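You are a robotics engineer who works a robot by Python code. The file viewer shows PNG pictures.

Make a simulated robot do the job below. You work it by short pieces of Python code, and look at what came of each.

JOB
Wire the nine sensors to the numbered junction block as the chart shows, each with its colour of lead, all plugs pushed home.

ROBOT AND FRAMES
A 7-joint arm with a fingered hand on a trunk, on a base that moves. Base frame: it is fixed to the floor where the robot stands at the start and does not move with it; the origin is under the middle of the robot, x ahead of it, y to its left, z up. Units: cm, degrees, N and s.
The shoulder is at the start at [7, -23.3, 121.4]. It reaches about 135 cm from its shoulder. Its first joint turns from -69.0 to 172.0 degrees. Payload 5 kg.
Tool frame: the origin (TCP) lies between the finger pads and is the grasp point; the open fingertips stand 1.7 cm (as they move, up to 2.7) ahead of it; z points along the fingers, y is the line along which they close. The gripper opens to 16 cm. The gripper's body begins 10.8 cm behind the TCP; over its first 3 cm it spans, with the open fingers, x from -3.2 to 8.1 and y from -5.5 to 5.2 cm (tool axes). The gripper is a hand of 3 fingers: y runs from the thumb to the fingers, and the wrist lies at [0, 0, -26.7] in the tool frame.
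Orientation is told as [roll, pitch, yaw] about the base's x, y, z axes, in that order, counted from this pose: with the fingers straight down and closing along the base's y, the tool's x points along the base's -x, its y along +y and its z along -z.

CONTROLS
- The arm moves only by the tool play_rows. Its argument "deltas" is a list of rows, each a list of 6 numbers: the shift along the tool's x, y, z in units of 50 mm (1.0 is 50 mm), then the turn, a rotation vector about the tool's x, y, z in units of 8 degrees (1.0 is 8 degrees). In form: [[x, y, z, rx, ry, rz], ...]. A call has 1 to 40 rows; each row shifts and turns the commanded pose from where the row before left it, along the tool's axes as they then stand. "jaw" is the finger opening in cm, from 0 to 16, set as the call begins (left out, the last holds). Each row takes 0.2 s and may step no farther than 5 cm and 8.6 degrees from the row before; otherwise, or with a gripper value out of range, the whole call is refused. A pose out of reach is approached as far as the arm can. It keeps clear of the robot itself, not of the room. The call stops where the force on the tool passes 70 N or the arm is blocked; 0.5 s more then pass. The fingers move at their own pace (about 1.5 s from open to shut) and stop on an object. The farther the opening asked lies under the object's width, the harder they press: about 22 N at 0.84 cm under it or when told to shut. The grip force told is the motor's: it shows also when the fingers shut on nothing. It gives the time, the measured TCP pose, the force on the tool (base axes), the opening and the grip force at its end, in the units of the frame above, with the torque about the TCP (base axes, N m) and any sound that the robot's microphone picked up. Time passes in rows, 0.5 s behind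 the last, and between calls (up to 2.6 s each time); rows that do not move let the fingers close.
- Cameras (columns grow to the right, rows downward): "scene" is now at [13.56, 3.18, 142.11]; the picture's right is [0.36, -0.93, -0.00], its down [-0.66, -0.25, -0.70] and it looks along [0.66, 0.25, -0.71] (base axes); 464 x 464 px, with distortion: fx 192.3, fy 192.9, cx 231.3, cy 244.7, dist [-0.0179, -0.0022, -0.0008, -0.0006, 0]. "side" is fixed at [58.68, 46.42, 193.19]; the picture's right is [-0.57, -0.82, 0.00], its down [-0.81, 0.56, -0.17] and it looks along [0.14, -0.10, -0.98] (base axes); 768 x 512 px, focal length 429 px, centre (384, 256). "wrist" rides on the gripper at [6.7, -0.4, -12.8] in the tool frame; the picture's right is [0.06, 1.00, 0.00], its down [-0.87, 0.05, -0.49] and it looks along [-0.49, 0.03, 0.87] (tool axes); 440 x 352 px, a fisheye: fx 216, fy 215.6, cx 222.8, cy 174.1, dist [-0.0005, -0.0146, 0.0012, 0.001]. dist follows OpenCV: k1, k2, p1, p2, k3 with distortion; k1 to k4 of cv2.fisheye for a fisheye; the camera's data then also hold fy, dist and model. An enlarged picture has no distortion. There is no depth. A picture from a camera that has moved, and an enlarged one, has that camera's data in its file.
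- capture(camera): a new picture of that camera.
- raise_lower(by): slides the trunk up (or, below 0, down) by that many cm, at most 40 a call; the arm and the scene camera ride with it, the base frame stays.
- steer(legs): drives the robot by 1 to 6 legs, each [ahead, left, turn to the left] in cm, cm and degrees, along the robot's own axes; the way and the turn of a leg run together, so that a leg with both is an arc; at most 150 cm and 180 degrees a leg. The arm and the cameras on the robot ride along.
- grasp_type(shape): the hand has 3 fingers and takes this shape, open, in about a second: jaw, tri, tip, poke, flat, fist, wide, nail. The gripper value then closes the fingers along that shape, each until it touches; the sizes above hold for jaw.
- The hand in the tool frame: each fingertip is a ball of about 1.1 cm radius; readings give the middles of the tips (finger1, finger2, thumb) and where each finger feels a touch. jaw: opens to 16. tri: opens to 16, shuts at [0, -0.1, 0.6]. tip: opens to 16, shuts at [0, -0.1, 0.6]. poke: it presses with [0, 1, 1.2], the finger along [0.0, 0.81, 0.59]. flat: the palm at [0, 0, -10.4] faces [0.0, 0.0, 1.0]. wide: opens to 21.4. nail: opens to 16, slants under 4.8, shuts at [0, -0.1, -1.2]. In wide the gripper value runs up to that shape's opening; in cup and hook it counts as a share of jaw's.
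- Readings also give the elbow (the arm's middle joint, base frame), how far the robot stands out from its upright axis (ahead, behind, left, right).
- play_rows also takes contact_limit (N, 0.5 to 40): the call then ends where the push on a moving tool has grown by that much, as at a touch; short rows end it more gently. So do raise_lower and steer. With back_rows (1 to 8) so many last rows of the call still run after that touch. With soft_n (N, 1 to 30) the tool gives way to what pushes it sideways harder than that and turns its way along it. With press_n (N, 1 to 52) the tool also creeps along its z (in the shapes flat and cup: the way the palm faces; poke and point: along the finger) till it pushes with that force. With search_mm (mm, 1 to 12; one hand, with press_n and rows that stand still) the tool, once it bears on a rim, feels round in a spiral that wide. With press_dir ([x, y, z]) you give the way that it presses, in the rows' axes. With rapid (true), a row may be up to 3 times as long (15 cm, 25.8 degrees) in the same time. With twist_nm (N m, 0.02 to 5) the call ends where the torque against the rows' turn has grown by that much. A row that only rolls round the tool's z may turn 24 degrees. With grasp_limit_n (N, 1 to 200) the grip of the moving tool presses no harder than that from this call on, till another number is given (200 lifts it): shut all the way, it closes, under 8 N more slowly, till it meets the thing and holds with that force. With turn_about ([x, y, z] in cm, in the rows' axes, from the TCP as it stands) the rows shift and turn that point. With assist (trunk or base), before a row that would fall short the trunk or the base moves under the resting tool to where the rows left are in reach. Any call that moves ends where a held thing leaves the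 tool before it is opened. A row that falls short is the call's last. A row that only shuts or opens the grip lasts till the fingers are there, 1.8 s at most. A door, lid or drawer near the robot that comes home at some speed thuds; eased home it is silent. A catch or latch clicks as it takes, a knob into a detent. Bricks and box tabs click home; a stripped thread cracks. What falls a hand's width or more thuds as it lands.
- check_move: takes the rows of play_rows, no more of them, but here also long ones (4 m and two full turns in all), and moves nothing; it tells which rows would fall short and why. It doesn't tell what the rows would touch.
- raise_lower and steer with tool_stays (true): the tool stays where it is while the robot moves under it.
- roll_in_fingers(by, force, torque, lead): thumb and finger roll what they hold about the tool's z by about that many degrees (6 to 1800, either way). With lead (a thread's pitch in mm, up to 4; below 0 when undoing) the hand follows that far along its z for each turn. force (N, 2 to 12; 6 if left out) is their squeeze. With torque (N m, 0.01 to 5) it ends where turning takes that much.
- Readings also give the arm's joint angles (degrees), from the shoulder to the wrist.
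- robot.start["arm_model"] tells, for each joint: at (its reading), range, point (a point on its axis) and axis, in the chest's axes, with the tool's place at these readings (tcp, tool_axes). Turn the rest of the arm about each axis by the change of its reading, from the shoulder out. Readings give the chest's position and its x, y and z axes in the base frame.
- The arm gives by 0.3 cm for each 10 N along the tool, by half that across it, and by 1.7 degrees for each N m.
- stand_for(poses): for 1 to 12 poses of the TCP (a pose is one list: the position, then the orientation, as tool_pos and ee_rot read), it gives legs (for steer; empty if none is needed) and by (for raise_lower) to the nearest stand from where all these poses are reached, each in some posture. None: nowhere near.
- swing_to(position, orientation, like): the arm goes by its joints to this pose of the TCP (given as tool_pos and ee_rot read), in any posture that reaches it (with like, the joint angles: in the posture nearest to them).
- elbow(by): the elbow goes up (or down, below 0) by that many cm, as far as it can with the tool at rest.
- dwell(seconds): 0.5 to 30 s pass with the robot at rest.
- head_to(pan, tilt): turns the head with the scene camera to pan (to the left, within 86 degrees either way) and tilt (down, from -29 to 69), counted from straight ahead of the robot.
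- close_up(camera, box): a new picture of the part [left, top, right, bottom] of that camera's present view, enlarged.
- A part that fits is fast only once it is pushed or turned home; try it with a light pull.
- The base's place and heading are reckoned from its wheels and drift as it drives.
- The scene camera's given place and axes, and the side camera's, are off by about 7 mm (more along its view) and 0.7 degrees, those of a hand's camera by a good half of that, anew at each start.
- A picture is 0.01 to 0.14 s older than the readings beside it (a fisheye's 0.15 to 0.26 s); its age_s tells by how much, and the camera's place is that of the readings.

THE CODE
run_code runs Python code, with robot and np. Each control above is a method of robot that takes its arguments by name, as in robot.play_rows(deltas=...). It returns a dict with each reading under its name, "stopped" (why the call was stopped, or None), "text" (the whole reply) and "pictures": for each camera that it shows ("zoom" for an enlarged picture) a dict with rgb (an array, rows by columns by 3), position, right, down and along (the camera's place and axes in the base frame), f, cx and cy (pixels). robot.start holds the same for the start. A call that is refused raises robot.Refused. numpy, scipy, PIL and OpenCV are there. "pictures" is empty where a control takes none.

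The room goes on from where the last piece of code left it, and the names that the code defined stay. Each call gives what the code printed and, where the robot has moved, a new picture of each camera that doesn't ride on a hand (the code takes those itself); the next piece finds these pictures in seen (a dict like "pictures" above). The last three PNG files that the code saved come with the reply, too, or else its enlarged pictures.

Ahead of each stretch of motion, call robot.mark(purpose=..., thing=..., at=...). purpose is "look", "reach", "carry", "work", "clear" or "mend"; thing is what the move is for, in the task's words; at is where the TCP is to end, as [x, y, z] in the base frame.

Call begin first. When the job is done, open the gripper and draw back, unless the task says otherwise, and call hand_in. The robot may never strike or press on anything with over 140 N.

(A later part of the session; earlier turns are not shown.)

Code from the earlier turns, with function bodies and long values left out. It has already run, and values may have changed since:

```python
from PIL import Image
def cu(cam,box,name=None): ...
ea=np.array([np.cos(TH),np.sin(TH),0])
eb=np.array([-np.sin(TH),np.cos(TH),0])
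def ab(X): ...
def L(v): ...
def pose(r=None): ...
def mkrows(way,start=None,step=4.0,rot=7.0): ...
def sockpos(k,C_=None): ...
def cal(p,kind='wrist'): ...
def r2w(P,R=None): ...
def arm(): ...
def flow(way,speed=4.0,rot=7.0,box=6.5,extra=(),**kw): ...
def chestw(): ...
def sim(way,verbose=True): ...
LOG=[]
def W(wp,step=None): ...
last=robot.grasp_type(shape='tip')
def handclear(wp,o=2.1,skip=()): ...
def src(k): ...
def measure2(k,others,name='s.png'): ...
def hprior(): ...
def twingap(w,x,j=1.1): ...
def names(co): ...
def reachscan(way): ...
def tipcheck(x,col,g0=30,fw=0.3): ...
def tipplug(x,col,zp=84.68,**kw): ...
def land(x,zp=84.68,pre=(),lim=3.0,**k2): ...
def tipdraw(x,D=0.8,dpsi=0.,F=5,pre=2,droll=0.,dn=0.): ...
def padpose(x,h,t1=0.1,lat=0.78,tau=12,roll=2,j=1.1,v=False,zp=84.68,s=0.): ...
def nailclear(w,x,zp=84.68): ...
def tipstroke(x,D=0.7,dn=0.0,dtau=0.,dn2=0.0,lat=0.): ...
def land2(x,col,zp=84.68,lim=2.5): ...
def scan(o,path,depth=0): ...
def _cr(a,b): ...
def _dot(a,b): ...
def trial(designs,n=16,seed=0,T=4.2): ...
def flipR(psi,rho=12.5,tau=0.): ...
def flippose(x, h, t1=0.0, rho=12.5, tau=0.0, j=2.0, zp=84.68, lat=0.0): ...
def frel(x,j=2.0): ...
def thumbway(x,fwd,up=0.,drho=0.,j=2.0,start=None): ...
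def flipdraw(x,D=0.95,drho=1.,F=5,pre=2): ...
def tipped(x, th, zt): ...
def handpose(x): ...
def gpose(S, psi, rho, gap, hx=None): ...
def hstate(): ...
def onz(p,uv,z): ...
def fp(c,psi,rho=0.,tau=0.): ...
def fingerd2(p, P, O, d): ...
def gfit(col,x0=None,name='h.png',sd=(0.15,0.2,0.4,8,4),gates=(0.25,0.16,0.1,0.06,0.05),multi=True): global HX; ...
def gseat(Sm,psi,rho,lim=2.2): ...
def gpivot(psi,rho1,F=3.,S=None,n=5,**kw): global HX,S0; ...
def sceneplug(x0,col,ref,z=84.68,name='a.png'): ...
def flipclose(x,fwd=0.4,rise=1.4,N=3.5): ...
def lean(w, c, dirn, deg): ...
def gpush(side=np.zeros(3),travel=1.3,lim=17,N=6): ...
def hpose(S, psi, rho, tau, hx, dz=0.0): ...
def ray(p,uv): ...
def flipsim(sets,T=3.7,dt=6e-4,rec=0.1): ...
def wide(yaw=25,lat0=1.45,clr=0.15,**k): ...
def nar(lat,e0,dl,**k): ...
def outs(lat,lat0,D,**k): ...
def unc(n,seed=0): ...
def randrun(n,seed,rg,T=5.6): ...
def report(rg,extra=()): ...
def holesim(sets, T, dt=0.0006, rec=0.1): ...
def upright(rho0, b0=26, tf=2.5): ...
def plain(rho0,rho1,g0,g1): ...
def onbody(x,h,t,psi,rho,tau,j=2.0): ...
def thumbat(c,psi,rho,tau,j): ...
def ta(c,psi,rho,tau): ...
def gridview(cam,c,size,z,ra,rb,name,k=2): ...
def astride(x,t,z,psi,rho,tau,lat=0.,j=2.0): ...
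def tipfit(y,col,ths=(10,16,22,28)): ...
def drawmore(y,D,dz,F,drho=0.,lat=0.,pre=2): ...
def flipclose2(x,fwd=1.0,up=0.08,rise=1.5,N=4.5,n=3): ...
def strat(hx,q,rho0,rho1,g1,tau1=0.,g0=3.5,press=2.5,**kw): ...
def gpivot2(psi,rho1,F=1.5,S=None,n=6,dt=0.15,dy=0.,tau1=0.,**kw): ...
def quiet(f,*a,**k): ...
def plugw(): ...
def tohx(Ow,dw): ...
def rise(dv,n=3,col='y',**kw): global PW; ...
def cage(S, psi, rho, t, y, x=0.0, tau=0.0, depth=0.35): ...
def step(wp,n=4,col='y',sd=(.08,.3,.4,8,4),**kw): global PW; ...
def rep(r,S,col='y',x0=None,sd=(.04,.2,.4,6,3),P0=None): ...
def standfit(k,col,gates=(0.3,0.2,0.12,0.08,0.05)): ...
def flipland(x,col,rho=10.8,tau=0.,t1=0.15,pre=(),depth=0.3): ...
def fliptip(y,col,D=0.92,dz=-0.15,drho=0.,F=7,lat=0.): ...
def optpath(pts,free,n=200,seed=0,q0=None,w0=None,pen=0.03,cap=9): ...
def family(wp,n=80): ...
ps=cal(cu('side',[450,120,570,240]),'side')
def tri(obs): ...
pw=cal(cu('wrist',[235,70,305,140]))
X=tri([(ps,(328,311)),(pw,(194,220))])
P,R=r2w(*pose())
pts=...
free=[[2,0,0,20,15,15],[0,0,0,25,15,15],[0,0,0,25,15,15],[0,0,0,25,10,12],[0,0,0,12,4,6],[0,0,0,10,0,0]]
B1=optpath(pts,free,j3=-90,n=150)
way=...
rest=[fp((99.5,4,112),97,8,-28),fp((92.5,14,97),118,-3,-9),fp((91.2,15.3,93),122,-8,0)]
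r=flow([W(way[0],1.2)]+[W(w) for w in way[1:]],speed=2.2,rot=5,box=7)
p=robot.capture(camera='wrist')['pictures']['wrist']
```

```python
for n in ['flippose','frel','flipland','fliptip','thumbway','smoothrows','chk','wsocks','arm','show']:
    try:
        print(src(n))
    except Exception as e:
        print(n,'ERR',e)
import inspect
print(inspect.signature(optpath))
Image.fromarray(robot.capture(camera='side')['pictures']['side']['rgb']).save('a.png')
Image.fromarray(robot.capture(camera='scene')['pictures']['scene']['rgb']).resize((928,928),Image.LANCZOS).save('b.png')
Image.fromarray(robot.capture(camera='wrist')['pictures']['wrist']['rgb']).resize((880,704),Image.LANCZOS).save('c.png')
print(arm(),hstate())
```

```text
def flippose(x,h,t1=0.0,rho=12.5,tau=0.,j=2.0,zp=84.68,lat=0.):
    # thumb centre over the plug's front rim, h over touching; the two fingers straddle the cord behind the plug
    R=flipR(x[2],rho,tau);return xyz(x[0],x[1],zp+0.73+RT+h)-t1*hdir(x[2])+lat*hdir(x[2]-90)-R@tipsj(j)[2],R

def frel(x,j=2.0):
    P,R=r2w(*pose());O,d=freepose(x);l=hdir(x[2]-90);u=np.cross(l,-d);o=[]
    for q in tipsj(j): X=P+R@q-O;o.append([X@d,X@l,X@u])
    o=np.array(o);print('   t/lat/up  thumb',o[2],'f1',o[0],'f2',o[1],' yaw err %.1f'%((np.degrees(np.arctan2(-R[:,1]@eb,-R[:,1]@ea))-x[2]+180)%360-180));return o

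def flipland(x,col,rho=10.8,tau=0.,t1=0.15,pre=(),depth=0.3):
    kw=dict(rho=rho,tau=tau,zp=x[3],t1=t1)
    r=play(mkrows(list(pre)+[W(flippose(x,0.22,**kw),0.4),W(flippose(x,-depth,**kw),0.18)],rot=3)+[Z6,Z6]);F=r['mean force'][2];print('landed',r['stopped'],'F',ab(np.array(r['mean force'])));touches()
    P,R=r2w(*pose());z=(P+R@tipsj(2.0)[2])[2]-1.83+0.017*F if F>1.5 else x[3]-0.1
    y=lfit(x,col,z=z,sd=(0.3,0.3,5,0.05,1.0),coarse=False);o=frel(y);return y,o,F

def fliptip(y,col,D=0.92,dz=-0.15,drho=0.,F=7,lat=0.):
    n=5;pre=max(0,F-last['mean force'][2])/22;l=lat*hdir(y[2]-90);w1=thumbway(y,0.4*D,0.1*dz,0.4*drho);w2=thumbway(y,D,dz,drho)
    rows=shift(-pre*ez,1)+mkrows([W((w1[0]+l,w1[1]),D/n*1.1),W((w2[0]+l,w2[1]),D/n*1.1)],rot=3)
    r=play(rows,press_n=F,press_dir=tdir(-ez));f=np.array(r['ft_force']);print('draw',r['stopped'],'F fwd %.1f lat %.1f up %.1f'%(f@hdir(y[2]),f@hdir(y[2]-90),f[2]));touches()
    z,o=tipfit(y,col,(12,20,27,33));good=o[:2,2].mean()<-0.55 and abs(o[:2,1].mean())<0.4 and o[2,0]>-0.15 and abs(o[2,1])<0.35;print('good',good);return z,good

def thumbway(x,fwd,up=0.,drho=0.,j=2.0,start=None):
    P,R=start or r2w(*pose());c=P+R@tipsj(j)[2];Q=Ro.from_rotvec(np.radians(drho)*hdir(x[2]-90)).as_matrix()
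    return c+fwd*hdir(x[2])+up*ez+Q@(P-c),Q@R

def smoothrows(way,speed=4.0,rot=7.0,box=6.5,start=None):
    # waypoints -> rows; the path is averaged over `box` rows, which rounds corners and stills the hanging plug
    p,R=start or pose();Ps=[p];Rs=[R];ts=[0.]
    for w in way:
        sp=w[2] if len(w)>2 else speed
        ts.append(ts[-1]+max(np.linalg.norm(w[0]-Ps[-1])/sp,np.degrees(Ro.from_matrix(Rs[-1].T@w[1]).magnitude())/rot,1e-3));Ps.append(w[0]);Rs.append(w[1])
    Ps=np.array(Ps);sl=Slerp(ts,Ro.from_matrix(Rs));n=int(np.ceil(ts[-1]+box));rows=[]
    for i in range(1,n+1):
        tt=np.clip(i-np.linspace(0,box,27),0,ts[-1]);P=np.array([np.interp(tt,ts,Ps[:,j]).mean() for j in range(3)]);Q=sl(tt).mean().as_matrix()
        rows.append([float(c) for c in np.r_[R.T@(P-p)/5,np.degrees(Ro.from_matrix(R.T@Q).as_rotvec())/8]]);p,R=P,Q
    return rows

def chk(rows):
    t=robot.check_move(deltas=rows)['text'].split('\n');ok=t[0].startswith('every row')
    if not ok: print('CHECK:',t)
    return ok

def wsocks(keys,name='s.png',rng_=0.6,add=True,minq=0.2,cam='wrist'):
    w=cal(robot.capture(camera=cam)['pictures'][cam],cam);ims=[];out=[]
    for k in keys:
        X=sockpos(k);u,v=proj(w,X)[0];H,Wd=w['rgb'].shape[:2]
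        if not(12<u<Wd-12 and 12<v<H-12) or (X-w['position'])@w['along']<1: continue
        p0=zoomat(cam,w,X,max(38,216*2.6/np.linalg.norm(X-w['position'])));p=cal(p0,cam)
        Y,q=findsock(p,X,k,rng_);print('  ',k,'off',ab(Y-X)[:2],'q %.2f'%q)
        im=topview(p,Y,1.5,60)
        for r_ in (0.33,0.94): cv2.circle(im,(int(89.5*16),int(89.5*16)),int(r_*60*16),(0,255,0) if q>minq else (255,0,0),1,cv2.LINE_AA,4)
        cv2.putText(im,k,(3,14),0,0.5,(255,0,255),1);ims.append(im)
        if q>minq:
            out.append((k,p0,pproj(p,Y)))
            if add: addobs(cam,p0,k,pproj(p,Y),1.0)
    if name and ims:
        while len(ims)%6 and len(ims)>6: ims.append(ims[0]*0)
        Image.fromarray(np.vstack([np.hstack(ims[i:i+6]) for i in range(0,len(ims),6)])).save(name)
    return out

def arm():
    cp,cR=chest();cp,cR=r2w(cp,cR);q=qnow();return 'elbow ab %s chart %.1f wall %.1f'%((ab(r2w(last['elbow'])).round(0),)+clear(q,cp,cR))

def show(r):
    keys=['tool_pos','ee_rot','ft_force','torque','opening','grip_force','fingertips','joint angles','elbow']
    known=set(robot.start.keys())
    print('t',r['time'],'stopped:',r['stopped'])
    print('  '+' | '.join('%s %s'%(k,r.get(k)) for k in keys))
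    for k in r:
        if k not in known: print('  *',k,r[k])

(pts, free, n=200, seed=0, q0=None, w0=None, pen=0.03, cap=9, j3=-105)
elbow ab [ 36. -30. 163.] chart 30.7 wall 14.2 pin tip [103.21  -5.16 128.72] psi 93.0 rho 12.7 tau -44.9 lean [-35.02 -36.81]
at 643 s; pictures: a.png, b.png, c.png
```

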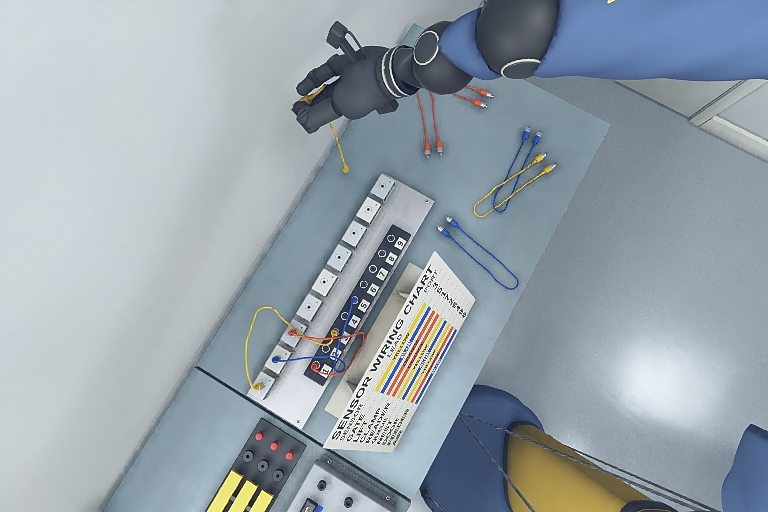

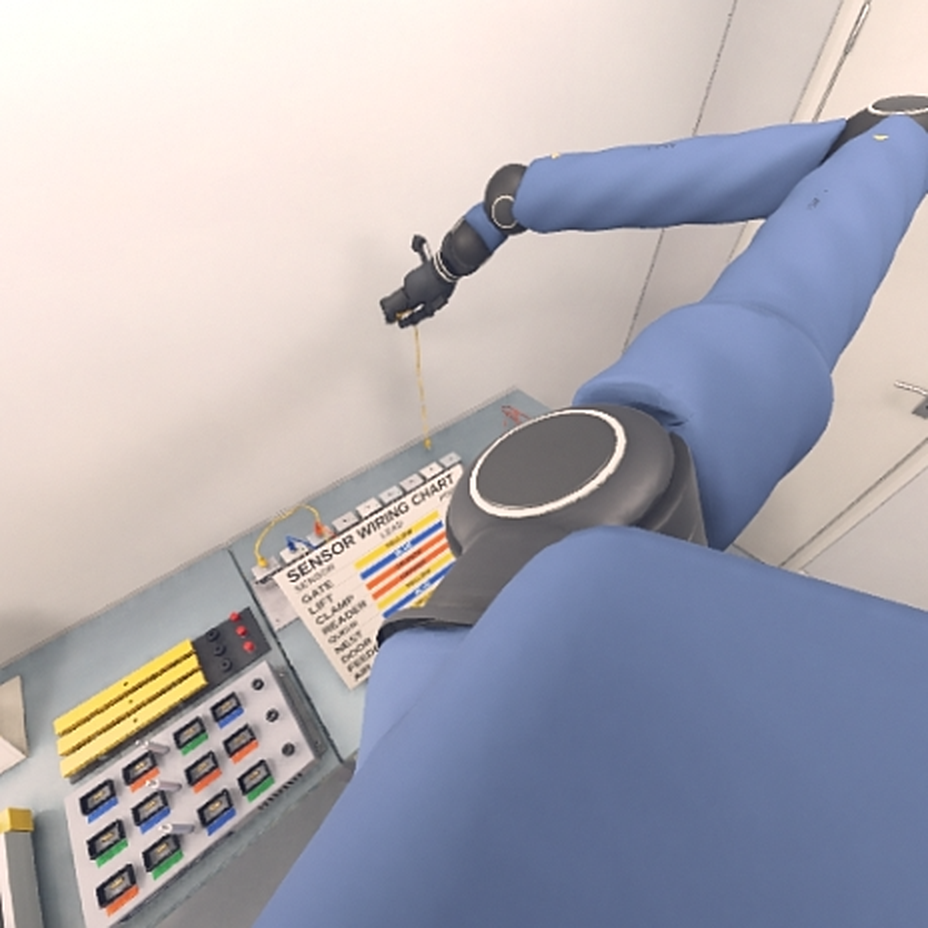

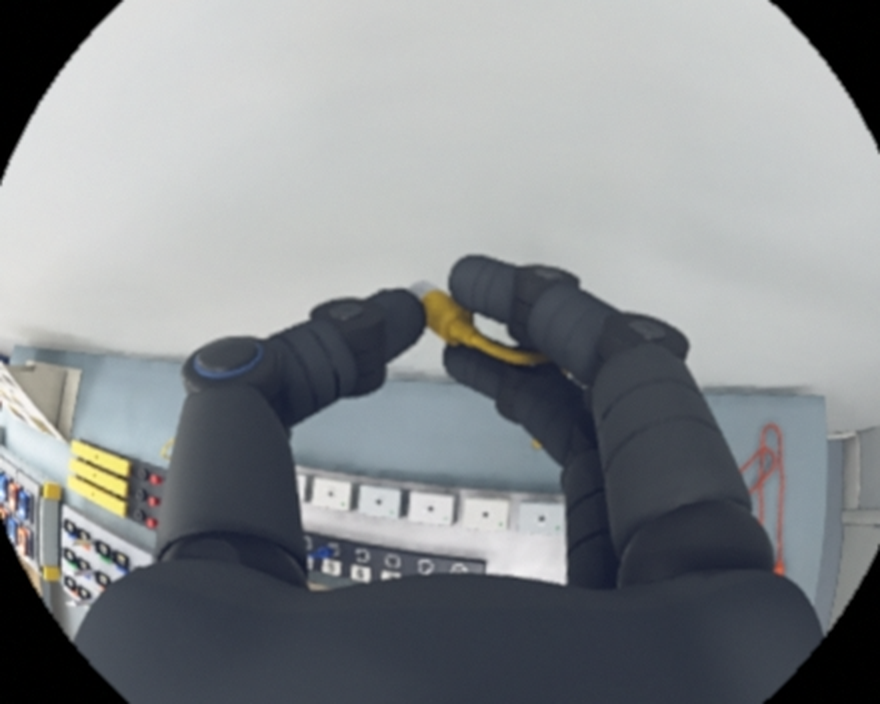

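```python
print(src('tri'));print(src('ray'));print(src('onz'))
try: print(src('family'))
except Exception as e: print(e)
ps=cal(robot.capture(camera='side')['pictures']['side'],'side');pc=robot.capture(camera='scene')['pictures']['scene']
a_=cu('side',[346-45,171-30,346+45,171+30],'a.png');b_=cu('scene',[213-39,215-39,213+39,215+39],'b.png')
print(a_['rgb'].shape,b_['rgb'].shape)
```

```text
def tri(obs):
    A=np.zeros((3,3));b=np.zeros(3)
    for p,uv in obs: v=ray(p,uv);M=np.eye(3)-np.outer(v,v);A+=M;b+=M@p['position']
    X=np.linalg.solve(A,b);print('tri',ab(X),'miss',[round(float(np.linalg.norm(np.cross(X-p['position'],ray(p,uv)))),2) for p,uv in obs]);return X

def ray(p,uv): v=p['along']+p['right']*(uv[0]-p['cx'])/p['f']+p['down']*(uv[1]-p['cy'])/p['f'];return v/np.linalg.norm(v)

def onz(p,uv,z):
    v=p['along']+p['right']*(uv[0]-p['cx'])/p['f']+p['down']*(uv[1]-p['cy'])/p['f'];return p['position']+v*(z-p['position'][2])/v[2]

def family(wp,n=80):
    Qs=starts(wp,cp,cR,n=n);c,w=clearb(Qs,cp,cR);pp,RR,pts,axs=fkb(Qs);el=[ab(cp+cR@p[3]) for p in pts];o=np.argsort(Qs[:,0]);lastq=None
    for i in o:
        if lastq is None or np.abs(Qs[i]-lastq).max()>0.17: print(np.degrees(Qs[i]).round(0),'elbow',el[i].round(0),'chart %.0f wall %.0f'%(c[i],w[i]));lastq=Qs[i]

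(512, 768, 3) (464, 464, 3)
at 646 s; pictures: a.png, b.png
```

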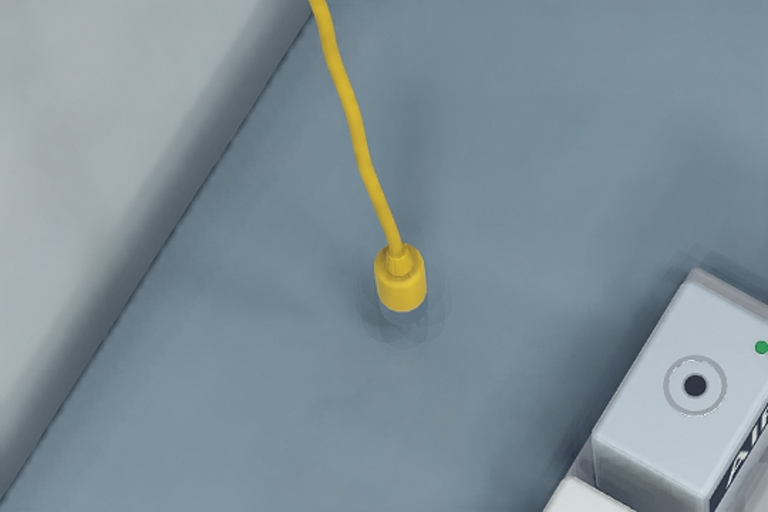

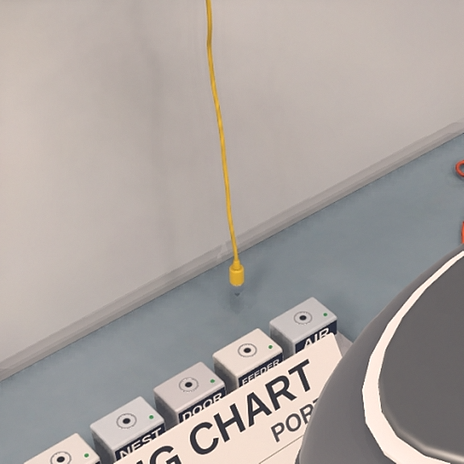

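```python
X=tri([(cal(a_,'side'),(401,290)),(cal(b_,'scene'),(237,279))])
S=sockpos('QUEUE');print(ab(S))
cp,cR=chestw()
for psi in (100,110,120,130):
    wp=gpose(S,psi,-8,1.0);print(psi,handclear(wp));family(wp,n=50)
```

```text
tri [100.28 -10.86  90.03] miss [0.02, 0.02]
[91.21 15.29 90.02]
100 sens 2.6 block 7.9 wall 11.8 table 9.3 plug 6.9 P5
[ -61.  119.   20.  110.  -52.   -4. -122.] elbow [ 77.  -7. 160.] chart 14 wall 13
[ -57.  126.   10.  111.  -43.   -1. -119.] elbow [ 79.  -2. 165.] chart 14 wall 14
[ -57.  143.   -8.  112.  -21.    3. -110.] elbow [ 82.  11. 171.] chart 14 wall 12
[ -56.  135.    1.  111.  -32.    2. -114.] elbow [ 81.   4. 169.] chart 14 wall 14
[  57.   74.  -75.  107.  -84.  -17. -131.] elbow [ 70. -16. 140.] chart 14 wall 12
[ 69. -15.  90. 107.  83. -17. -72.] elbow [ 72.  57. 131.] chart 14 wall 12
[  75.   75.  -97.  107.  -78.  -15. -130.] elbow [ 72. -15. 144.] chart 14 wall 12
[ 78. -14. 100. 108.  73. -12. -74.] elbow [ 74.  58. 138.] chart 14 wall 12
[  85.   74. -110.  108.  -75.  -13. -129.] elbow [ 72. -15. 147.] chart 14 wall 12
[ 85. -12. 110. 109.  63.  -8. -77.] elbow [ 76.  57. 144.] chart 14 wall 13
[  92.   73. -118.  108.  -72.  -12. -128.] elbow [ 73. -14. 148.] chart 14 wall 12
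[ 96.  -7. 123. 110.  49.  -3. -82.] elbow [ 79.  53. 154.] chart 14 wall 14
[ 102.   71. -131.  109.  -68.  -10. -127.] elbow [ 74. -13. 151.] chart 14 wall 13
[102.  -2. 132. 111.  39.   0. -86.] elbow [ 81.  49. 160.] chart 14 wall 14
[108.   4. 141. 111.  27.   2. -90.] elbow [ 82.  43. 165.] chart 14 wall 14
[ 110.   68. -144.  109.  -62.   -7. -125.] elbow [ 75. -11. 155.] chart 14 wall 13
110 sens 2.6 block 7.8 wall 12.3 table 9.3 plug 6.6 P5
[  55.   75.  -72.  108.  -84.  -19. -141.] elbow [ 70. -16. 140.] chart 14 wall 12
[  65.   75.  -85.  108.  -80.  -17. -140.] elbow [ 71. -16. 142.] chart 14 wall 12
[ 73. -15.  94. 108.  78. -16. -83.] elbow [ 73.  58. 134.] chart 14 wall 12
[  73.   75.  -95.  108.  -78.  -16. -140.] elbow [ 71. -16. 144.] chart 14 wall 12
[ 81. -14. 105. 109.  68. -12. -85.] elbow [ 75.  58. 140.] chart 14 wall 13
[ 89. -11. 114. 110.  58.  -8. -88.] elbow [ 77.  56. 147.] chart 14 wall 14
[  93.   74. -119.  109.  -71.  -13. -138.] elbow [ 73. -15. 149.] chart 14 wall 13
[ 96.  -7. 124. 111.  48.  -4. -92.] elbow [ 79.  53. 154.] chart 14 wall 14
[ 103.   71. -132.  109.  -67.  -11. -137.] elbow [ 74. -13. 152.] chart 14 wall 13
[103.  -2. 133. 111.  37.  -1. -96.] elbow [ 81.  48. 160.] chart 14 wall 15
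[ 109.    4.  141.  112.   26.    1. -100.] elbow [ 82.  42. 165.] chart 14 wall 15
[ 111.   68. -145.  110.  -61.   -9. -135.] elbow [ 75. -11. 155.] chart 14 wall 13
120 sens 2.6 block 7.6 wall 13.0 table 9.3 plug 6.3 P5
[ -66.  113.   31.  111.  -58.  -10. -144.] elbow [ 75. -11. 156.] chart 14 wall 14
[ -60.  119.   19.  111.  -50.   -7. -142.] elbow [ 77.  -8. 161.] chart 14 wall 14
[ -57.  126.    9.  112.  -41.   -4. -138.] elbow [ 79.  -3. 165.] chart 14 wall 15
[ -57.  143.   -8.  113.  -19.   -0. -129.] elbow [ 82.  12. 171.] chart 14 wall 12
[ -56.  135.   -0.  112.  -30.   -2. -134.] elbow [ 81.   4. 169.] chart 14 wall 15
[  51.   75.  -67.  108.  -84.  -21. -151.] elbow [ 69. -17. 139.] chart 14 wall 13
[  69.   76.  -90.  109.  -78.  -18. -150.] elbow [ 71. -16. 143.] chart 14 wall 13
[ 72. -15.  94. 109.  78. -18. -93.] elbow [ 73.  58. 133.] chart 14 wall 13
[  80.   75. -103.  109.  -75.  -16. -149.] elbow [ 71. -16. 146.] chart 14 wall 13
[ 81. -14. 104. 110.  69. -14. -96.] elbow [ 75.  58. 140.] chart 14 wall 13
[ 89. -11. 114. 111.  59. -10. -99.] elbow [ 77.  56. 147.] chart 14 wall 14
[  92.   74. -118.  110.  -71.  -15. -148.] elbow [ 72. -15. 148.] chart 14 wall 13
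[  96.   -7.  124.  111.   48.   -6. -102.] elbow [ 79.  53. 154.] chart 14 wall 15
[ 101.   72. -131.  110.  -66.  -13. -147.] elbow [ 73. -14. 151.] chart 14 wall 14
[ 103.   -2.  133.  112.   38.   -3. -106.] elbow [ 81.  48. 160.] chart 14 wall 15
[ 109.    4.  141.  113.   27.   -1. -111.] elbow [ 82.  42. 165.] chart 14 wall 15
[ 110.   69. -144.  110.  -61.  -11. -145.] elbow [ 75. -12. 155.] chart 14 wall 14
130 sens 2.6 block 7.5 wall 13.7 table 9.3 plug 5.9 P5
[ -65.  113.   29.  111.  -57.  -11. -154.] elbow [ 75. -11. 157.] chart 13 wall 15
[ -59.  119.   17.  112.  -49.   -8. -151.] elbow [ 77.  -8. 161.] chart 13 wall 15
[ -56.  144.  -10.  113.  -17.   -2. -139.] elbow [ 82.  12. 172.] chart 13 wall 11
[ -56.  127.    7.  113.  -39.   -5. -148.] elbow [ 79.  -2. 166.] chart 13 wall 15
[ -55.  135.   -2.  113.  -28.   -3. -144.] elbow [ 81.   4. 169.] chart 13 wall 15
[  44.   75.  -60.  109.  -84.  -23. -162.] elbow [ 68. -17. 138.] chart 13 wall 13
[  54.   76.  -73.  109.  -81.  -21. -161.] elbow [ 69. -17. 141.] chart 13 wall 13
[  65.   76.  -86.  110.  -77.  -19. -160.] elbow [ 70. -17. 143.] chart 13 wall 13
[  71.  -16.   93.  109.   80.  -20. -103.] elbow [ 72.  58. 132.] chart 13 wall 13
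[  76.   76.  -99.  110.  -74.  -18. -159.] elbow [ 71. -16. 145.] chart 13 wall 14
[  79.  -14.  103.  110.   70.  -16. -106.] elbow [ 75.  58. 139.] chart 13 wall 14
[  87.  -12.  113.  111.   60.  -12. -109.] elbow [ 77.  56. 146.] chart 13 wall 14
[  91.   75. -118.  110.  -70.  -16. -158.] elbow [ 72. -15. 148.] chart 13 wall 14
[  95.   -8.  123.  112.   50.   -8. -112.] elbow [ 79.  53. 153.] chart 13 wall 15
[ 101.   73. -131.  111.  -66.  -14. -157.] elbow [ 73. -14. 151.] chart 13 wall 14
[ 102.   -3.  132.  112.   39.   -6. -116.] elbow [ 81.  49. 159.] chart 13 wall 15
[ 110.   70. -143.  111.  -60.  -12. -155.] elbow [ 74. -13. 154.] chart 13 wall 14
at 646 s; pictures: none, as the robot has not moved
```

```python
S=sockpos('QUEUE')
def tryp(pts,psi,rho=-8):
    way=[fp(*p) for p in pts]+[gpose(S,psi,rho,2.5),gpose(S,psi,rho,1.0),gpose(S,psi,rho,-0.9)]
    print(sim(way));return way
for pts,psi in [([((101.3,-7,125),82,16,-43),((99.8,6,113),97,8,-28),((93.5,14,99),112,-3,-9)],115),
            ([((101.3,-7,125),82,16,-45),((99.8,6,113),90,12,-42),((93.5,14,99),105,5,-25)],115),
            ([((101.3,-7,125),82,10,-35),((99.8,6,113),97,0,-15),((93.5,14,99),112,-6,-3)],115),
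            ([((101.3,-7,125),90,10,-45),((99.8,6,113),115,0,-35),((93.5,14,99),125,-6,-15)],125)]:
    tryp(pts,psi);print()
```

```text
[101.  -7. 125.] [  59.  117.  -73.  117.  -31.   -6. -148.] m 24 chart 27.0 wall 13.7
    [ 99.   6. 114.] [  53.  101.  -66.  117.  -49.  -10. -147.] m 25 chart 20.7 wall 12.1
    [ 93.  14. 100.] [  50.   83.  -65.  114.  -73.  -18. -147.] m 11 chart 14.0 wall 12.8
    [92. 14. 96.] [  51.   75.  -67.  109.  -86.  -19. -145.] m -2 chart 13.8 wall 12.4
    [92. 14. 95.] [  51.   75.  -67.  108.  -84.  -20. -146.] m -0 chart 13.7 wall 12.3
    [92. 14. 93.] [  49.   74.  -68.  107.  -82.  -21. -147.] m 2 chart 13.6 wall 12.2
(-1.7540281455405833, 13.643514332807896, 12.135960679806729, 0.007880611143662482)

    [101.  -7. 125.] [  60.  117.  -75.  118.  -28.   -8. -149.] m 23 chart 26.6 wall 13.9
    [ 99.   6. 113.] [  56.  106.  -79.  123.  -26.  -21. -150.] m 21 chart 17.1 wall 14.2
    [ 93.  14. 100.] [  53.   93.  -79.  120.  -41.  -21. -151.] m 21 chart 10.0 wall 15.6
    [92. 14. 96.] [  59.   76.  -75.  109.  -83.  -18. -145.] m 1 chart 11.0 wall 12.5
    [92. 14. 95.] [  58.   75.  -76.  108.  -82.  -19. -146.] m 2 chart 13.7 wall 12.5
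    [92. 14. 93.] [  57.   75.  -77.  107.  -80.  -20. -146.] m 4 chart 13.6 wall 12.4
(0.6093808248750796, 9.978661952764616, 12.37370513696139, 0.014655266735467147)

    [101.  -7. 126.] [  54.  113.  -62.  115.  -47.   -7. -141.] m 27 chart 28.5 wall 12.3
    [100.   6. 114.] [  48.   91.  -50.  110.  -77.  -10. -141.] m 7 chart 23.3 wall 9.8
    [ 93.  14. 100.] [  44.   77.  -55.  110.  -86.  -19. -145.] m -2 chart 15.1 wall 10.8
    [92. 14. 96.] [  44.   74.  -57.  108.  -89.  -21. -146.] m -5 chart 13.8 wall 12.2
    [92. 14. 95.] [  43.   73.  -57.  108.  -87.  -22. -146.] m -3 chart 13.7 wall 12.1
    [92. 14. 93.] [  42.   73.  -58.  106.  -85.  -23. -147.] m -1 chart 13.6 wall 12.0
(-4.6522349110995895, 13.643532415453798, 9.760072845625174, 0.00808128630208292)

    [101.  -7. 125.] [  59.  117.  -73.  118.  -30.   -7. -153.] m 19 chart 26.8 wall 13.8
    [ 99.   6. 113.] [  53.  104.  -71.  119.  -37.  -11. -165.] m 7 chart 19.5 wall 13.1
    [ 93.  14. 100.] [  49.   87.  -68.  117.  -62.  -22. -162.] m 7 chart 12.2 wall 13.9
    [92. 15. 96.] [  53.   76.  -68.  110.  -84.  -20. -155.] m 0 chart 12.6 wall 13.0
    [92. 15. 95.] [  52.   75.  -69.  109.  -82.  -21. -156.] m 2 chart 13.5 wall 12.9
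    [92. 15. 93.] [  50.   75.  -70.  108.  -80.  -22. -157.] m 4 chart 13.3 wall 12.8
(0.18159107311079464, 12.233763220357666, 12.819931191243, 0.008377474975380987)
at 646 s; pictures: none, as the robot has not moved
```

```python
def ck(way):
    rows=mkrows([W(w) for w in way],step=12,rot=20);t=robot.check_move(deltas=rows)['text'];print(len(rows),t[:400])
for pts,psi in [([((101.3,-7,125),82,16,-43),((99.8,6,113),97,8,-28),((93.5,14,99),112,-3,-9)],115),
            ([((101.3,-7,125),82,16,-45),((99.8,6,113),90,12,-42),((93.5,14,99),105,5,-20)],115)]:
    way=[fp(*p) for p in pts]+[gpose(S,psi,-8,2.5),gpose(S,psi,-8,1.0),gpose(S,psi,-8,-0.9)];ck(way)
for pts,psi in [([((101.3,-7,125),80,18,-50),((99.8,6,113),85,16,-48),((95,13,101),100,10,-30),((92.5,14.5,97),112,0,-8)],115),
    ([((101.3,-7,125),80,22,-48),((99.8,6,113),85,22,-45),((95,13,101),95,15,-28),((92.5,14.5,97),112,0,-8)],115),
    ([((101.3,-7,125),80,12,-48),((99.8,6,113),85,0,-45),((95,13,101),95,-10,-28),((92.5,14.5,97),112,-10,-8)],115)]:
    tryp(pts,psi);print()
```

```text
8 every row is in reach
fingertips at the last pose, as now bent (base frame): [[79.0, 51.3, 91.9], [77.1, 49.0, 92.0], [75.8, 52.0, 91.7]]
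9 every row is in reach
fingertips at the last pose, as now bent (base frame): [[79.0, 51.3, 91.9], [77.1, 49.0, 92.0], [75.8, 52.0, 91.7]]
    [101.  -7. 125.] [  62.  118.  -80.  119.  -21.  -11. -152.] m 20 chart 25.5 wall 14.3
    [ 99.   6. 113.] [  59.  107.  -87.  124.  -14.  -26. -154.] m 18 chart 14.9 wall 15.0
    [ 95.  13. 102.] [  57.   97.  -85.  120.  -32.  -20. -152.] m 19 chart 10.5 wall 16.2
    [92. 15. 98.] [  61.   83.  -79.  113.  -67.  -15. -148.] m 17 chart 11.3 wall 15.5
    [92. 14. 96.] [  63.   76.  -80.  109.  -82.  -18. -145.] m 2 chart 13.5 wall 12.6
    [92. 14. 95.] [  62.   75.  -81.  108.  -81.  -18. -145.] m 3 chart 13.7 wall 12.5
    [92. 14. 93.] [  60.   75.  -81.  107.  -79.  -19. -146.] m 5 chart 13.6 wall 12.5
(1.7927669610877102, 10.521958130386885, 12.4503651797489, 0.009666358231715104)

    [101.  -7. 125.] [  63.  119.  -80.  117.  -21.   -5. -152.] m 20 chart 26.0 wall 14.1
    [ 99.   6. 113.] [  60.  108.  -88.  122.  -14.  -15. -154.] m 18 chart 15.8 wall 14.6
    [ 95.  13. 102.] [  57.   97.  -86.  119.  -32.  -16. -148.] m 19 chart 11.0 wall 15.6
    [92. 15. 98.] [  61.   83.  -80.  113.  -67.  -15. -148.] m 17 chart 11.7 wall 15.5
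    [92. 14. 96.] [  63.   76.  -81.  109.  -82.  -18. -145.] m 2 chart 13.5 wall 12.6
    [92. 14. 95.] [  62.   75.  -81.  108.  -81.  -18. -145.] m 3 chart 13.7 wall 12.5
    [92. 14. 93.] [  61.   75.  -82.  107.  -79.  -19. -146.] m 5 chart 13.6 wall 12.5
(1.9289957574276633, 10.989662207963196, 12.459177176742386, 0.00962919426463955)

    [101.  -7. 125.] [  59.  117.  -74.  121.  -29.  -18. -146.] m 23 chart 25.7 wall 14.2
    [ 99.   6. 113.] [  54.  100.  -73.  127.  -42.  -43. -134.] m 17 chart 16.2 wall 14.7
    [ 95.  13. 101.] [  53.   84.  -72.  122.  -69.  -43. -122.] m 15 chart 10.3 wall 15.9
    [92. 15. 98.] [  55.   79.  -72.  115.  -78.  -26. -140.] m 6 chart 10.8 wall 16.2
    [92. 14. 96.] [  56.   75.  -72.  109.  -84.  -19. -145.] m -0 chart 13.0 wall 12.5
    [92. 14. 95.] [  55.   75.  -72.  108.  -83.  -20. -146.] m 1 chart 13.7 wall 12.4
    [92. 14. 93.] [  54.   74.  -73.  107.  -81.  -20. -147.] m 3 chart 13.6 wall 12.3
(-0.29858993648750753, 10.331557863636812, 12.3147079640855, 0.007951847374155581)
at 648 s; pictures: scene, side
```

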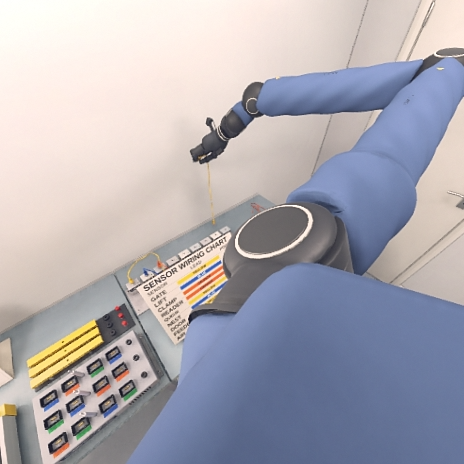

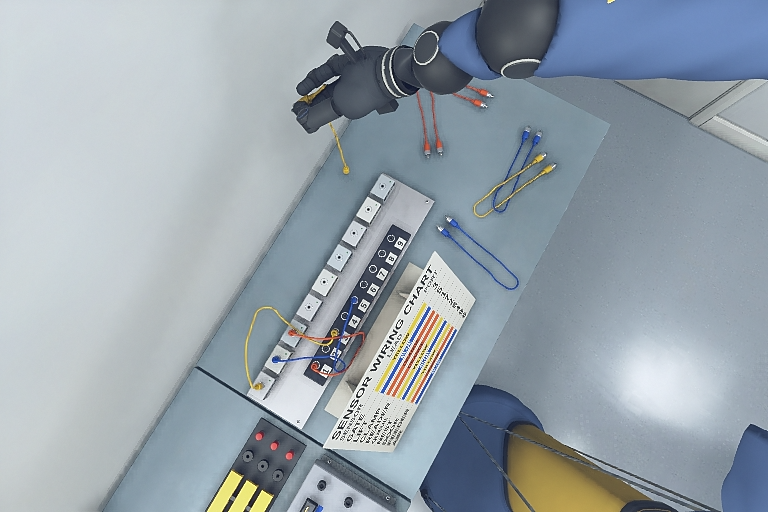

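```python
def lst(e):
    R=Reul(e['ee_rot']) if 'Reul' in globals() else None
    return R
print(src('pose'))
idx=[i for i,e in enumerate(LOG) if e.get('heard') and 'snap' in str(e.get('heard'))];print(idx,len(LOG))
_l=last
for i in idx[2:5]:
    for j in range(i-7,i+5):
        last=LOG[j];P,R=r2w(*pose());y=-R[:,1]
        print(j,ab(P).round(2),'psi %.1f rho %.1f tau %.1f'%(np.degrees(np.arctan2(y@eb,y@ea)),np.degrees(np.arcsin(y[2])),-np.degrees(np.arcsin(R[2,0]))),'F',ab(np.array(last['ft_force'])).round(1),last['opening'],last['grip_force'],[t[1] for t in last['fingertips']],last.get('heard'),(last['stopped'] or '')[:30],np.round(last['joint angles']))
    print()
last=_l
```

```text
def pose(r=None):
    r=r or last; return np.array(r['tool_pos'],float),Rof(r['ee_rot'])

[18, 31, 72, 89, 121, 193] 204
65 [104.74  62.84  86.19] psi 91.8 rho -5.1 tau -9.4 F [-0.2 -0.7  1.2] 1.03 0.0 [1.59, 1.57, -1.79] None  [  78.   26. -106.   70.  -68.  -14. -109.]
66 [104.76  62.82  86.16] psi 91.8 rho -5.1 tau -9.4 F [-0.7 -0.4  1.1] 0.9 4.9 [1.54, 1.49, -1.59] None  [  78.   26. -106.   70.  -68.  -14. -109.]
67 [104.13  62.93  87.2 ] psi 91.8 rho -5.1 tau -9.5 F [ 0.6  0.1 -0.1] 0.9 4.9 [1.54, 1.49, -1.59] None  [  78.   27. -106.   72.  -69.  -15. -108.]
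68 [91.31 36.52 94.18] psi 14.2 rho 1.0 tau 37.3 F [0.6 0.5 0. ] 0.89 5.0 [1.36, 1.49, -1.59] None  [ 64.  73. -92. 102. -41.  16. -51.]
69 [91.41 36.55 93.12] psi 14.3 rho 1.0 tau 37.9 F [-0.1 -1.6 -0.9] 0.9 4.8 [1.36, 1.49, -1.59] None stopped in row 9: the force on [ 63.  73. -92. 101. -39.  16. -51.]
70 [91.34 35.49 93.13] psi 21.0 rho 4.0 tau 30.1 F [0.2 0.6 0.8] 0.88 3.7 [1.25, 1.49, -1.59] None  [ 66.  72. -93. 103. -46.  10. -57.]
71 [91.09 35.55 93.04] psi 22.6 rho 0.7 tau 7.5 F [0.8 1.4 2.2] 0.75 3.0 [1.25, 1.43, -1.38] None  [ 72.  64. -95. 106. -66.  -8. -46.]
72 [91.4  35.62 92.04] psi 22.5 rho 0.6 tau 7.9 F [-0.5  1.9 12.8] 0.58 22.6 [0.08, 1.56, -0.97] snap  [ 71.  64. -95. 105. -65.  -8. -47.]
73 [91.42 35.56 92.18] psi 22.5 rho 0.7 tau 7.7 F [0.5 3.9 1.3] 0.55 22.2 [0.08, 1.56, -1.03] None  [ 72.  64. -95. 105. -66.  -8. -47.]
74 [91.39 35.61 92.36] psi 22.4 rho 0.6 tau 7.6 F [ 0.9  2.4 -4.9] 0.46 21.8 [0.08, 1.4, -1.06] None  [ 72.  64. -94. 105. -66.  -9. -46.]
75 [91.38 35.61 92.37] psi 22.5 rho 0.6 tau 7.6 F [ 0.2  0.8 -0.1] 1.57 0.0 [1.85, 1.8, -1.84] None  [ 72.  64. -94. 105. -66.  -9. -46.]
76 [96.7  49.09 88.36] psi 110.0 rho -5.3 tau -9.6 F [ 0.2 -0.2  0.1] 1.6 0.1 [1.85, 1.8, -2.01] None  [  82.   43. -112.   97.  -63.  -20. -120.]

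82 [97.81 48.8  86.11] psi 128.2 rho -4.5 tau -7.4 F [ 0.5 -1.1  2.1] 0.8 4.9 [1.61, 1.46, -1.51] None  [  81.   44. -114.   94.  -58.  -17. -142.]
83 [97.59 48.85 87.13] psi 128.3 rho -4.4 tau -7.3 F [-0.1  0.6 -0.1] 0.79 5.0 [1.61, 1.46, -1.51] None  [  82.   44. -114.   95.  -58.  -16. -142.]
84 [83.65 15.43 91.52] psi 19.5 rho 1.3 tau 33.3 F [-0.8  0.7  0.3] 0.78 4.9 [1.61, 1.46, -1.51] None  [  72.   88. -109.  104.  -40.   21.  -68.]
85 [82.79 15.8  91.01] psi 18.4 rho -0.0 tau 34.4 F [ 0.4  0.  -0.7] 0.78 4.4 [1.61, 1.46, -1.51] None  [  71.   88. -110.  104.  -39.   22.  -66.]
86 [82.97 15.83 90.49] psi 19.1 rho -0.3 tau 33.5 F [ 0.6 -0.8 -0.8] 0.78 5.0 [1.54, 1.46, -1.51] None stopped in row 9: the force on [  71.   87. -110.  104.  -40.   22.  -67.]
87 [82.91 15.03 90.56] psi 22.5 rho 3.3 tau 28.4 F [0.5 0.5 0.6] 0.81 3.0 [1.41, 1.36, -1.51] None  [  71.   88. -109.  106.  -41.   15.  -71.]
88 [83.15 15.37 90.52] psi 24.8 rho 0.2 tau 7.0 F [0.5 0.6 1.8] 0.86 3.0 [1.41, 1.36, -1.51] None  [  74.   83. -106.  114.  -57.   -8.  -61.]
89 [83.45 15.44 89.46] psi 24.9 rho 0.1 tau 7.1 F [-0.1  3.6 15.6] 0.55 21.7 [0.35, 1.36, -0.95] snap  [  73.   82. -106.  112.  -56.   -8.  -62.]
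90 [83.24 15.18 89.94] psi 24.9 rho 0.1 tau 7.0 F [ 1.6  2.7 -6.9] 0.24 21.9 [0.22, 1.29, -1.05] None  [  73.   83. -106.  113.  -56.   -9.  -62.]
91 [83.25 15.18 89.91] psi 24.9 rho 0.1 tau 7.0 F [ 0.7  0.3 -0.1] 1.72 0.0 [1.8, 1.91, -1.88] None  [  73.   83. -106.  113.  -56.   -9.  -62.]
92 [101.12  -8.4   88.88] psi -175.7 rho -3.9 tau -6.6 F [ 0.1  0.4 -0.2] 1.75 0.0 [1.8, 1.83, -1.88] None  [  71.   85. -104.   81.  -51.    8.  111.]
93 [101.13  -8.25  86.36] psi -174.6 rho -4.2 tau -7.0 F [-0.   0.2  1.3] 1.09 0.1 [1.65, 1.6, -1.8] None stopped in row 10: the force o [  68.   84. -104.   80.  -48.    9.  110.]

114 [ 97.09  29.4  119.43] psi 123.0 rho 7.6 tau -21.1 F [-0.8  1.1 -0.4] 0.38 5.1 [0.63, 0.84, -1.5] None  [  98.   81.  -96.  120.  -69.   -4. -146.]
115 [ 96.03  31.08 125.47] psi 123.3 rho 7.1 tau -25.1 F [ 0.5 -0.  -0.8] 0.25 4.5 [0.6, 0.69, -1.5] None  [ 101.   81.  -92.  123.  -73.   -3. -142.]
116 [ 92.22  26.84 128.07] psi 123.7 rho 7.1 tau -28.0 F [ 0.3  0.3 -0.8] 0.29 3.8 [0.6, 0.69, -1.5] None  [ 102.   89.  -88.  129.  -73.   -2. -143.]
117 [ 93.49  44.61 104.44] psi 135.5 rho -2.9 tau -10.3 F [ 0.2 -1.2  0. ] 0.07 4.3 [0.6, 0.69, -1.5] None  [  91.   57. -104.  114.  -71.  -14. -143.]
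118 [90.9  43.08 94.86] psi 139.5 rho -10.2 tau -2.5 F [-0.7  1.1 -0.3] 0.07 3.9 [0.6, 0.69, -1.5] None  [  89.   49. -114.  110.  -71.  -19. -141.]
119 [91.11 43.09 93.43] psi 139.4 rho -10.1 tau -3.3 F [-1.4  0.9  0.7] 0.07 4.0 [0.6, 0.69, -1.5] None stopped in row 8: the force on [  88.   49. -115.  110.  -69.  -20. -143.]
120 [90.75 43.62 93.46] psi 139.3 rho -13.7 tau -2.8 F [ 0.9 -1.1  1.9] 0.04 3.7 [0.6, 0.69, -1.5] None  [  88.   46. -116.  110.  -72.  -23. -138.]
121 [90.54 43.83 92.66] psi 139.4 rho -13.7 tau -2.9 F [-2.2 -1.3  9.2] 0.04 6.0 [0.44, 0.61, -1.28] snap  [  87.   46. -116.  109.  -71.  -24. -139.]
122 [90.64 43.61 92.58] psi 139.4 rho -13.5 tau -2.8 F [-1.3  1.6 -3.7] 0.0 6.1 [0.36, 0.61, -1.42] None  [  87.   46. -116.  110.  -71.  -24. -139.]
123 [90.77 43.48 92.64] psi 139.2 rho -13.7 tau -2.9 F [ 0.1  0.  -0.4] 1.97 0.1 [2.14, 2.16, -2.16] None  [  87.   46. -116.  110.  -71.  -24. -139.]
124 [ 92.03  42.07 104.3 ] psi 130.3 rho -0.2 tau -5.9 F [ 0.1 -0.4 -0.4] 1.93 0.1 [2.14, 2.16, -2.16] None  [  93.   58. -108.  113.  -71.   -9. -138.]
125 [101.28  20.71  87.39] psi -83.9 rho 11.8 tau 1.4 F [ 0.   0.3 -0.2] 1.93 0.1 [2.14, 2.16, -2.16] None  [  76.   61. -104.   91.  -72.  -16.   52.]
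at 648 s; pictures: none, as the robot has not moved
```

```python
robot.mark(purpose='carry',thing='yellow lead to QUEUE',at=L(W(gpose(S,115,-10,1.0))[0]))
way=[fp((101.3,-7.5,124),80,18,-48),fp((100.2,3,116),85,16,-46),fp((98,11,106),93,12,-36)]
print(sim(way))
flow([W(w) for w in way],speed=2.6,rot=6,box=3)
cu('side',[250,110,430,330],'a.png');print(hstate())
```

```text
[101.  -7. 124.] [  61.  118.  -79.  118.  -22.  -10. -151.] m 21 chart 25.3 wall 14.2
    [100.   3. 116.] [  59.  110.  -83.  123.  -20.  -20. -151.] m 21 chart 18.0 wall 14.7
    [ 98.  11. 107.] [  57.  100.  -83.  122.  -29.  -22. -149.] m 21 chart 13.3 wall 15.2
(20.665332064262525, 13.29246511217815, 14.165949712417842, 0.005176359821120021)
rows 16
t 652.0 stopped: None
  tool_pos [84.06, 50.33, 106.36] | ee_rot [-11.7, 36.2, -151.7] | ft_force [0.1, -0.2, -0.7] | torque [-0.02, -0.02, 0.01] | opening 0.94 | grip_force 3.2 | fingertips [[1.54, 0.88, 0.59], [-1.57, 0.84, 0.63], [0.08, -2.06, 0.49]] | joint angles [55.9, 100.1, -82.4, 122.0, -27.8, -22.3, -149.6] | elbow [59.23, -3.56, 154.04]
  * touch [[0.65, 0.52, 0.34], [-0.62, 0.49, 0.41], [0.07, -0.87, 0.93]]
  * joints allow a turn about the tool's z of [320.0, -20.0]
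   pinch ab [ 97.31  11.48 105.53] psi -9.2 tilt 34.0 roll -25.5 elbow ab [ 52. -27. 154.] chart 13.1 wall 15.7
pin tip [ 99.2   13.3  103.93] psi 100.4 rho 9.4 tau -36.2 lean [-24.13 -39.26]
at 652 s; pictures: scene, side, a.png
```

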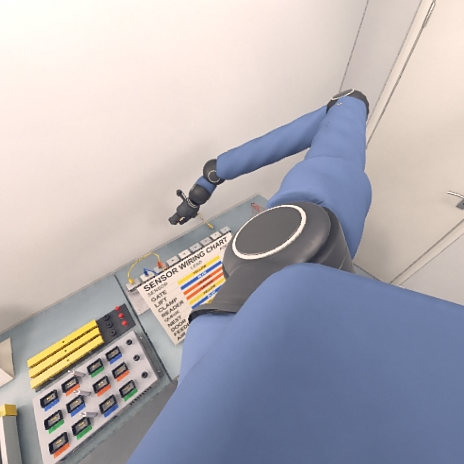

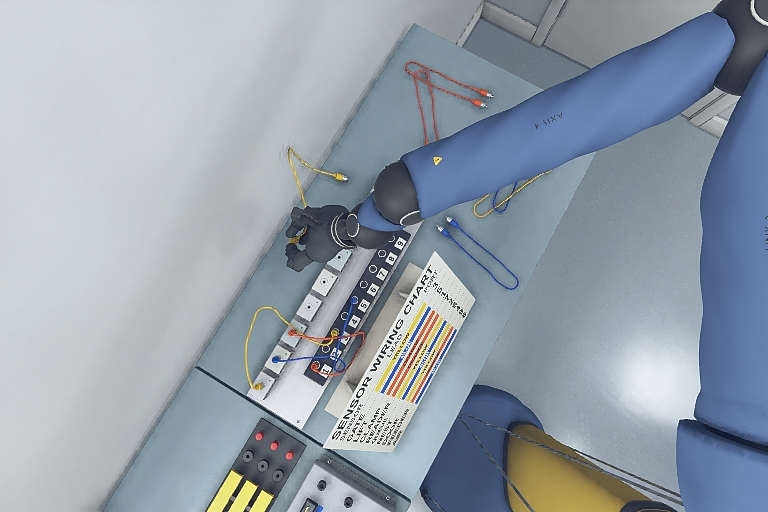

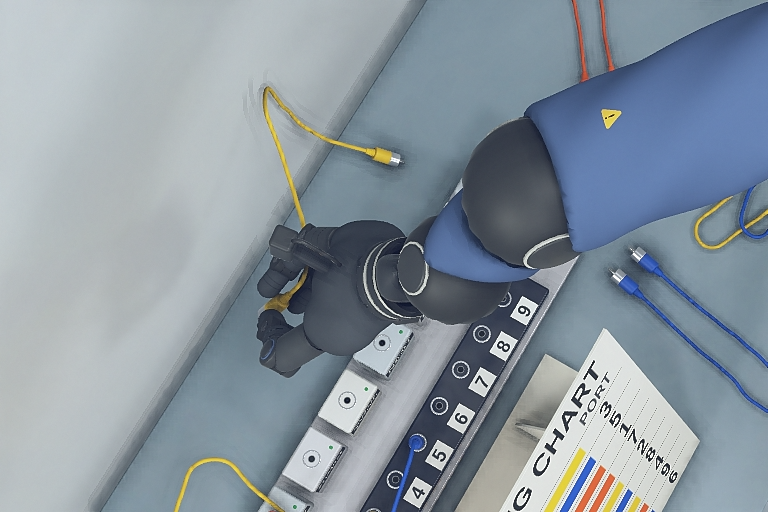

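```python
psi=103
way=[fp((94.5,15.5,101),97,6,-27),fp((92.2,15.3,97.5),101,-4,-10),gpose(S,psi,-10,2.4),gpose(S,psi,-10,1.1)]
print(sim(way));print(handclear(way[-1]))
flow([W(way[0]),W(way[1]),W(way[2]),W(way[3],0.8)],speed=2.2,rot=5,box=2.5)
gfit('y');Sm=measure2('QUEUE',['READER','NEST','P5','P4','P6','P7']);print(hstate())
cu('side',[230,110,440,330],'a.png')
```

```text
[ 94.  16. 102.] [  56.   92.  -80.  122.  -44.  -26. -141.] m 22 chart 10.7 wall 16.4
    [92. 16. 98.] [  59.   81.  -77.  116.  -73.  -22. -132.] m 11 chart 11.2 wall 16.4
    [91. 15. 96.] [  61.   74.  -78.  108.  -86.  -18. -131.] m -2 chart 13.0 wall 12.0
    [91. 15. 95.] [  60.   74.  -78.  108.  -85.  -19. -132.] m -1 chart 13.9 wall 11.9
(-1.981818586563573, 10.724972446713554, 11.906031572714284, 0.01137774917330674)
sens 2.7 block 7.9 wall 12.0 table 9.5 plug 6.8 P5
rows 14
t 655.3 stopped: None
  tool_pos [77.15, 50.56, 94.61] | ee_rot [9.9, -1.0, -142.3] | ft_force [0.2, 0.5, -0.3] | torque [0.0, 0.0, 0.0] | opening 0.63 | grip_force 3.6 | fingertips [[1.49, 0.72, 0.49], [-1.5, 0.76, 0.62], [-0.04, -1.88, 0.41]] | joint angles [68.7, 74.8, -88.8, 108.5, -81.5, -17.5, -131.3] | elbow [70.6, 15.54, 143.34]
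  * touch [[0.69, 0.33, 0.4], [-0.79, 0.38, 0.47], [0.02, -0.86, 0.78]]
  * joints allow a turn about the tool's z of [300.0, -40.0]
   pinch ab [90.72 14.25 94.08] psi -11.7 tilt 3.2 roll 6.7 elbow ab [ 71. -15. 143.] chart 13.7 wall 12.3
gfit [-0.    0.07  2.48 20.18  1.41] pin end [ 0.07 -0.99  3.49] n 86 q 80 rms 0.007 sd [0.04 0.03 0.09 1.1  1.1 ] t of pads [2.77 2.74 1.99] gaps [-0.    0.02  0.13]
   QUEUE off [ 0.23 -0.6 ] q 0.14
   READER off [-0.15  0.06] q 0.59
   NEST off [ 0.04 -0.25] q 0.05
   P5 off [-0.18  0.06] q 0.17
   P4 off [0.26 0.12] q 0.04
   P6 off [-0.16  0.09] q 0.80
   P7 off [-0.16  0.1 ] q 0.21
socket shift [-0.23 -0.12  0.  ] rot [ 0.03 -0.02  0.16] sd [0.02 0.01 0.05] px 0.2 ['READER', 'P6', 'P7']
pin end - socket [ 0.38 -0.39  0.68]
pin tip [91.37 14.78 90.7 ] psi 103.0 rho -9.9 tau 1.0 lean [  1.86 -10.06]
at 655 s; pictures: scene, side, h.png, s.png, a.png
```

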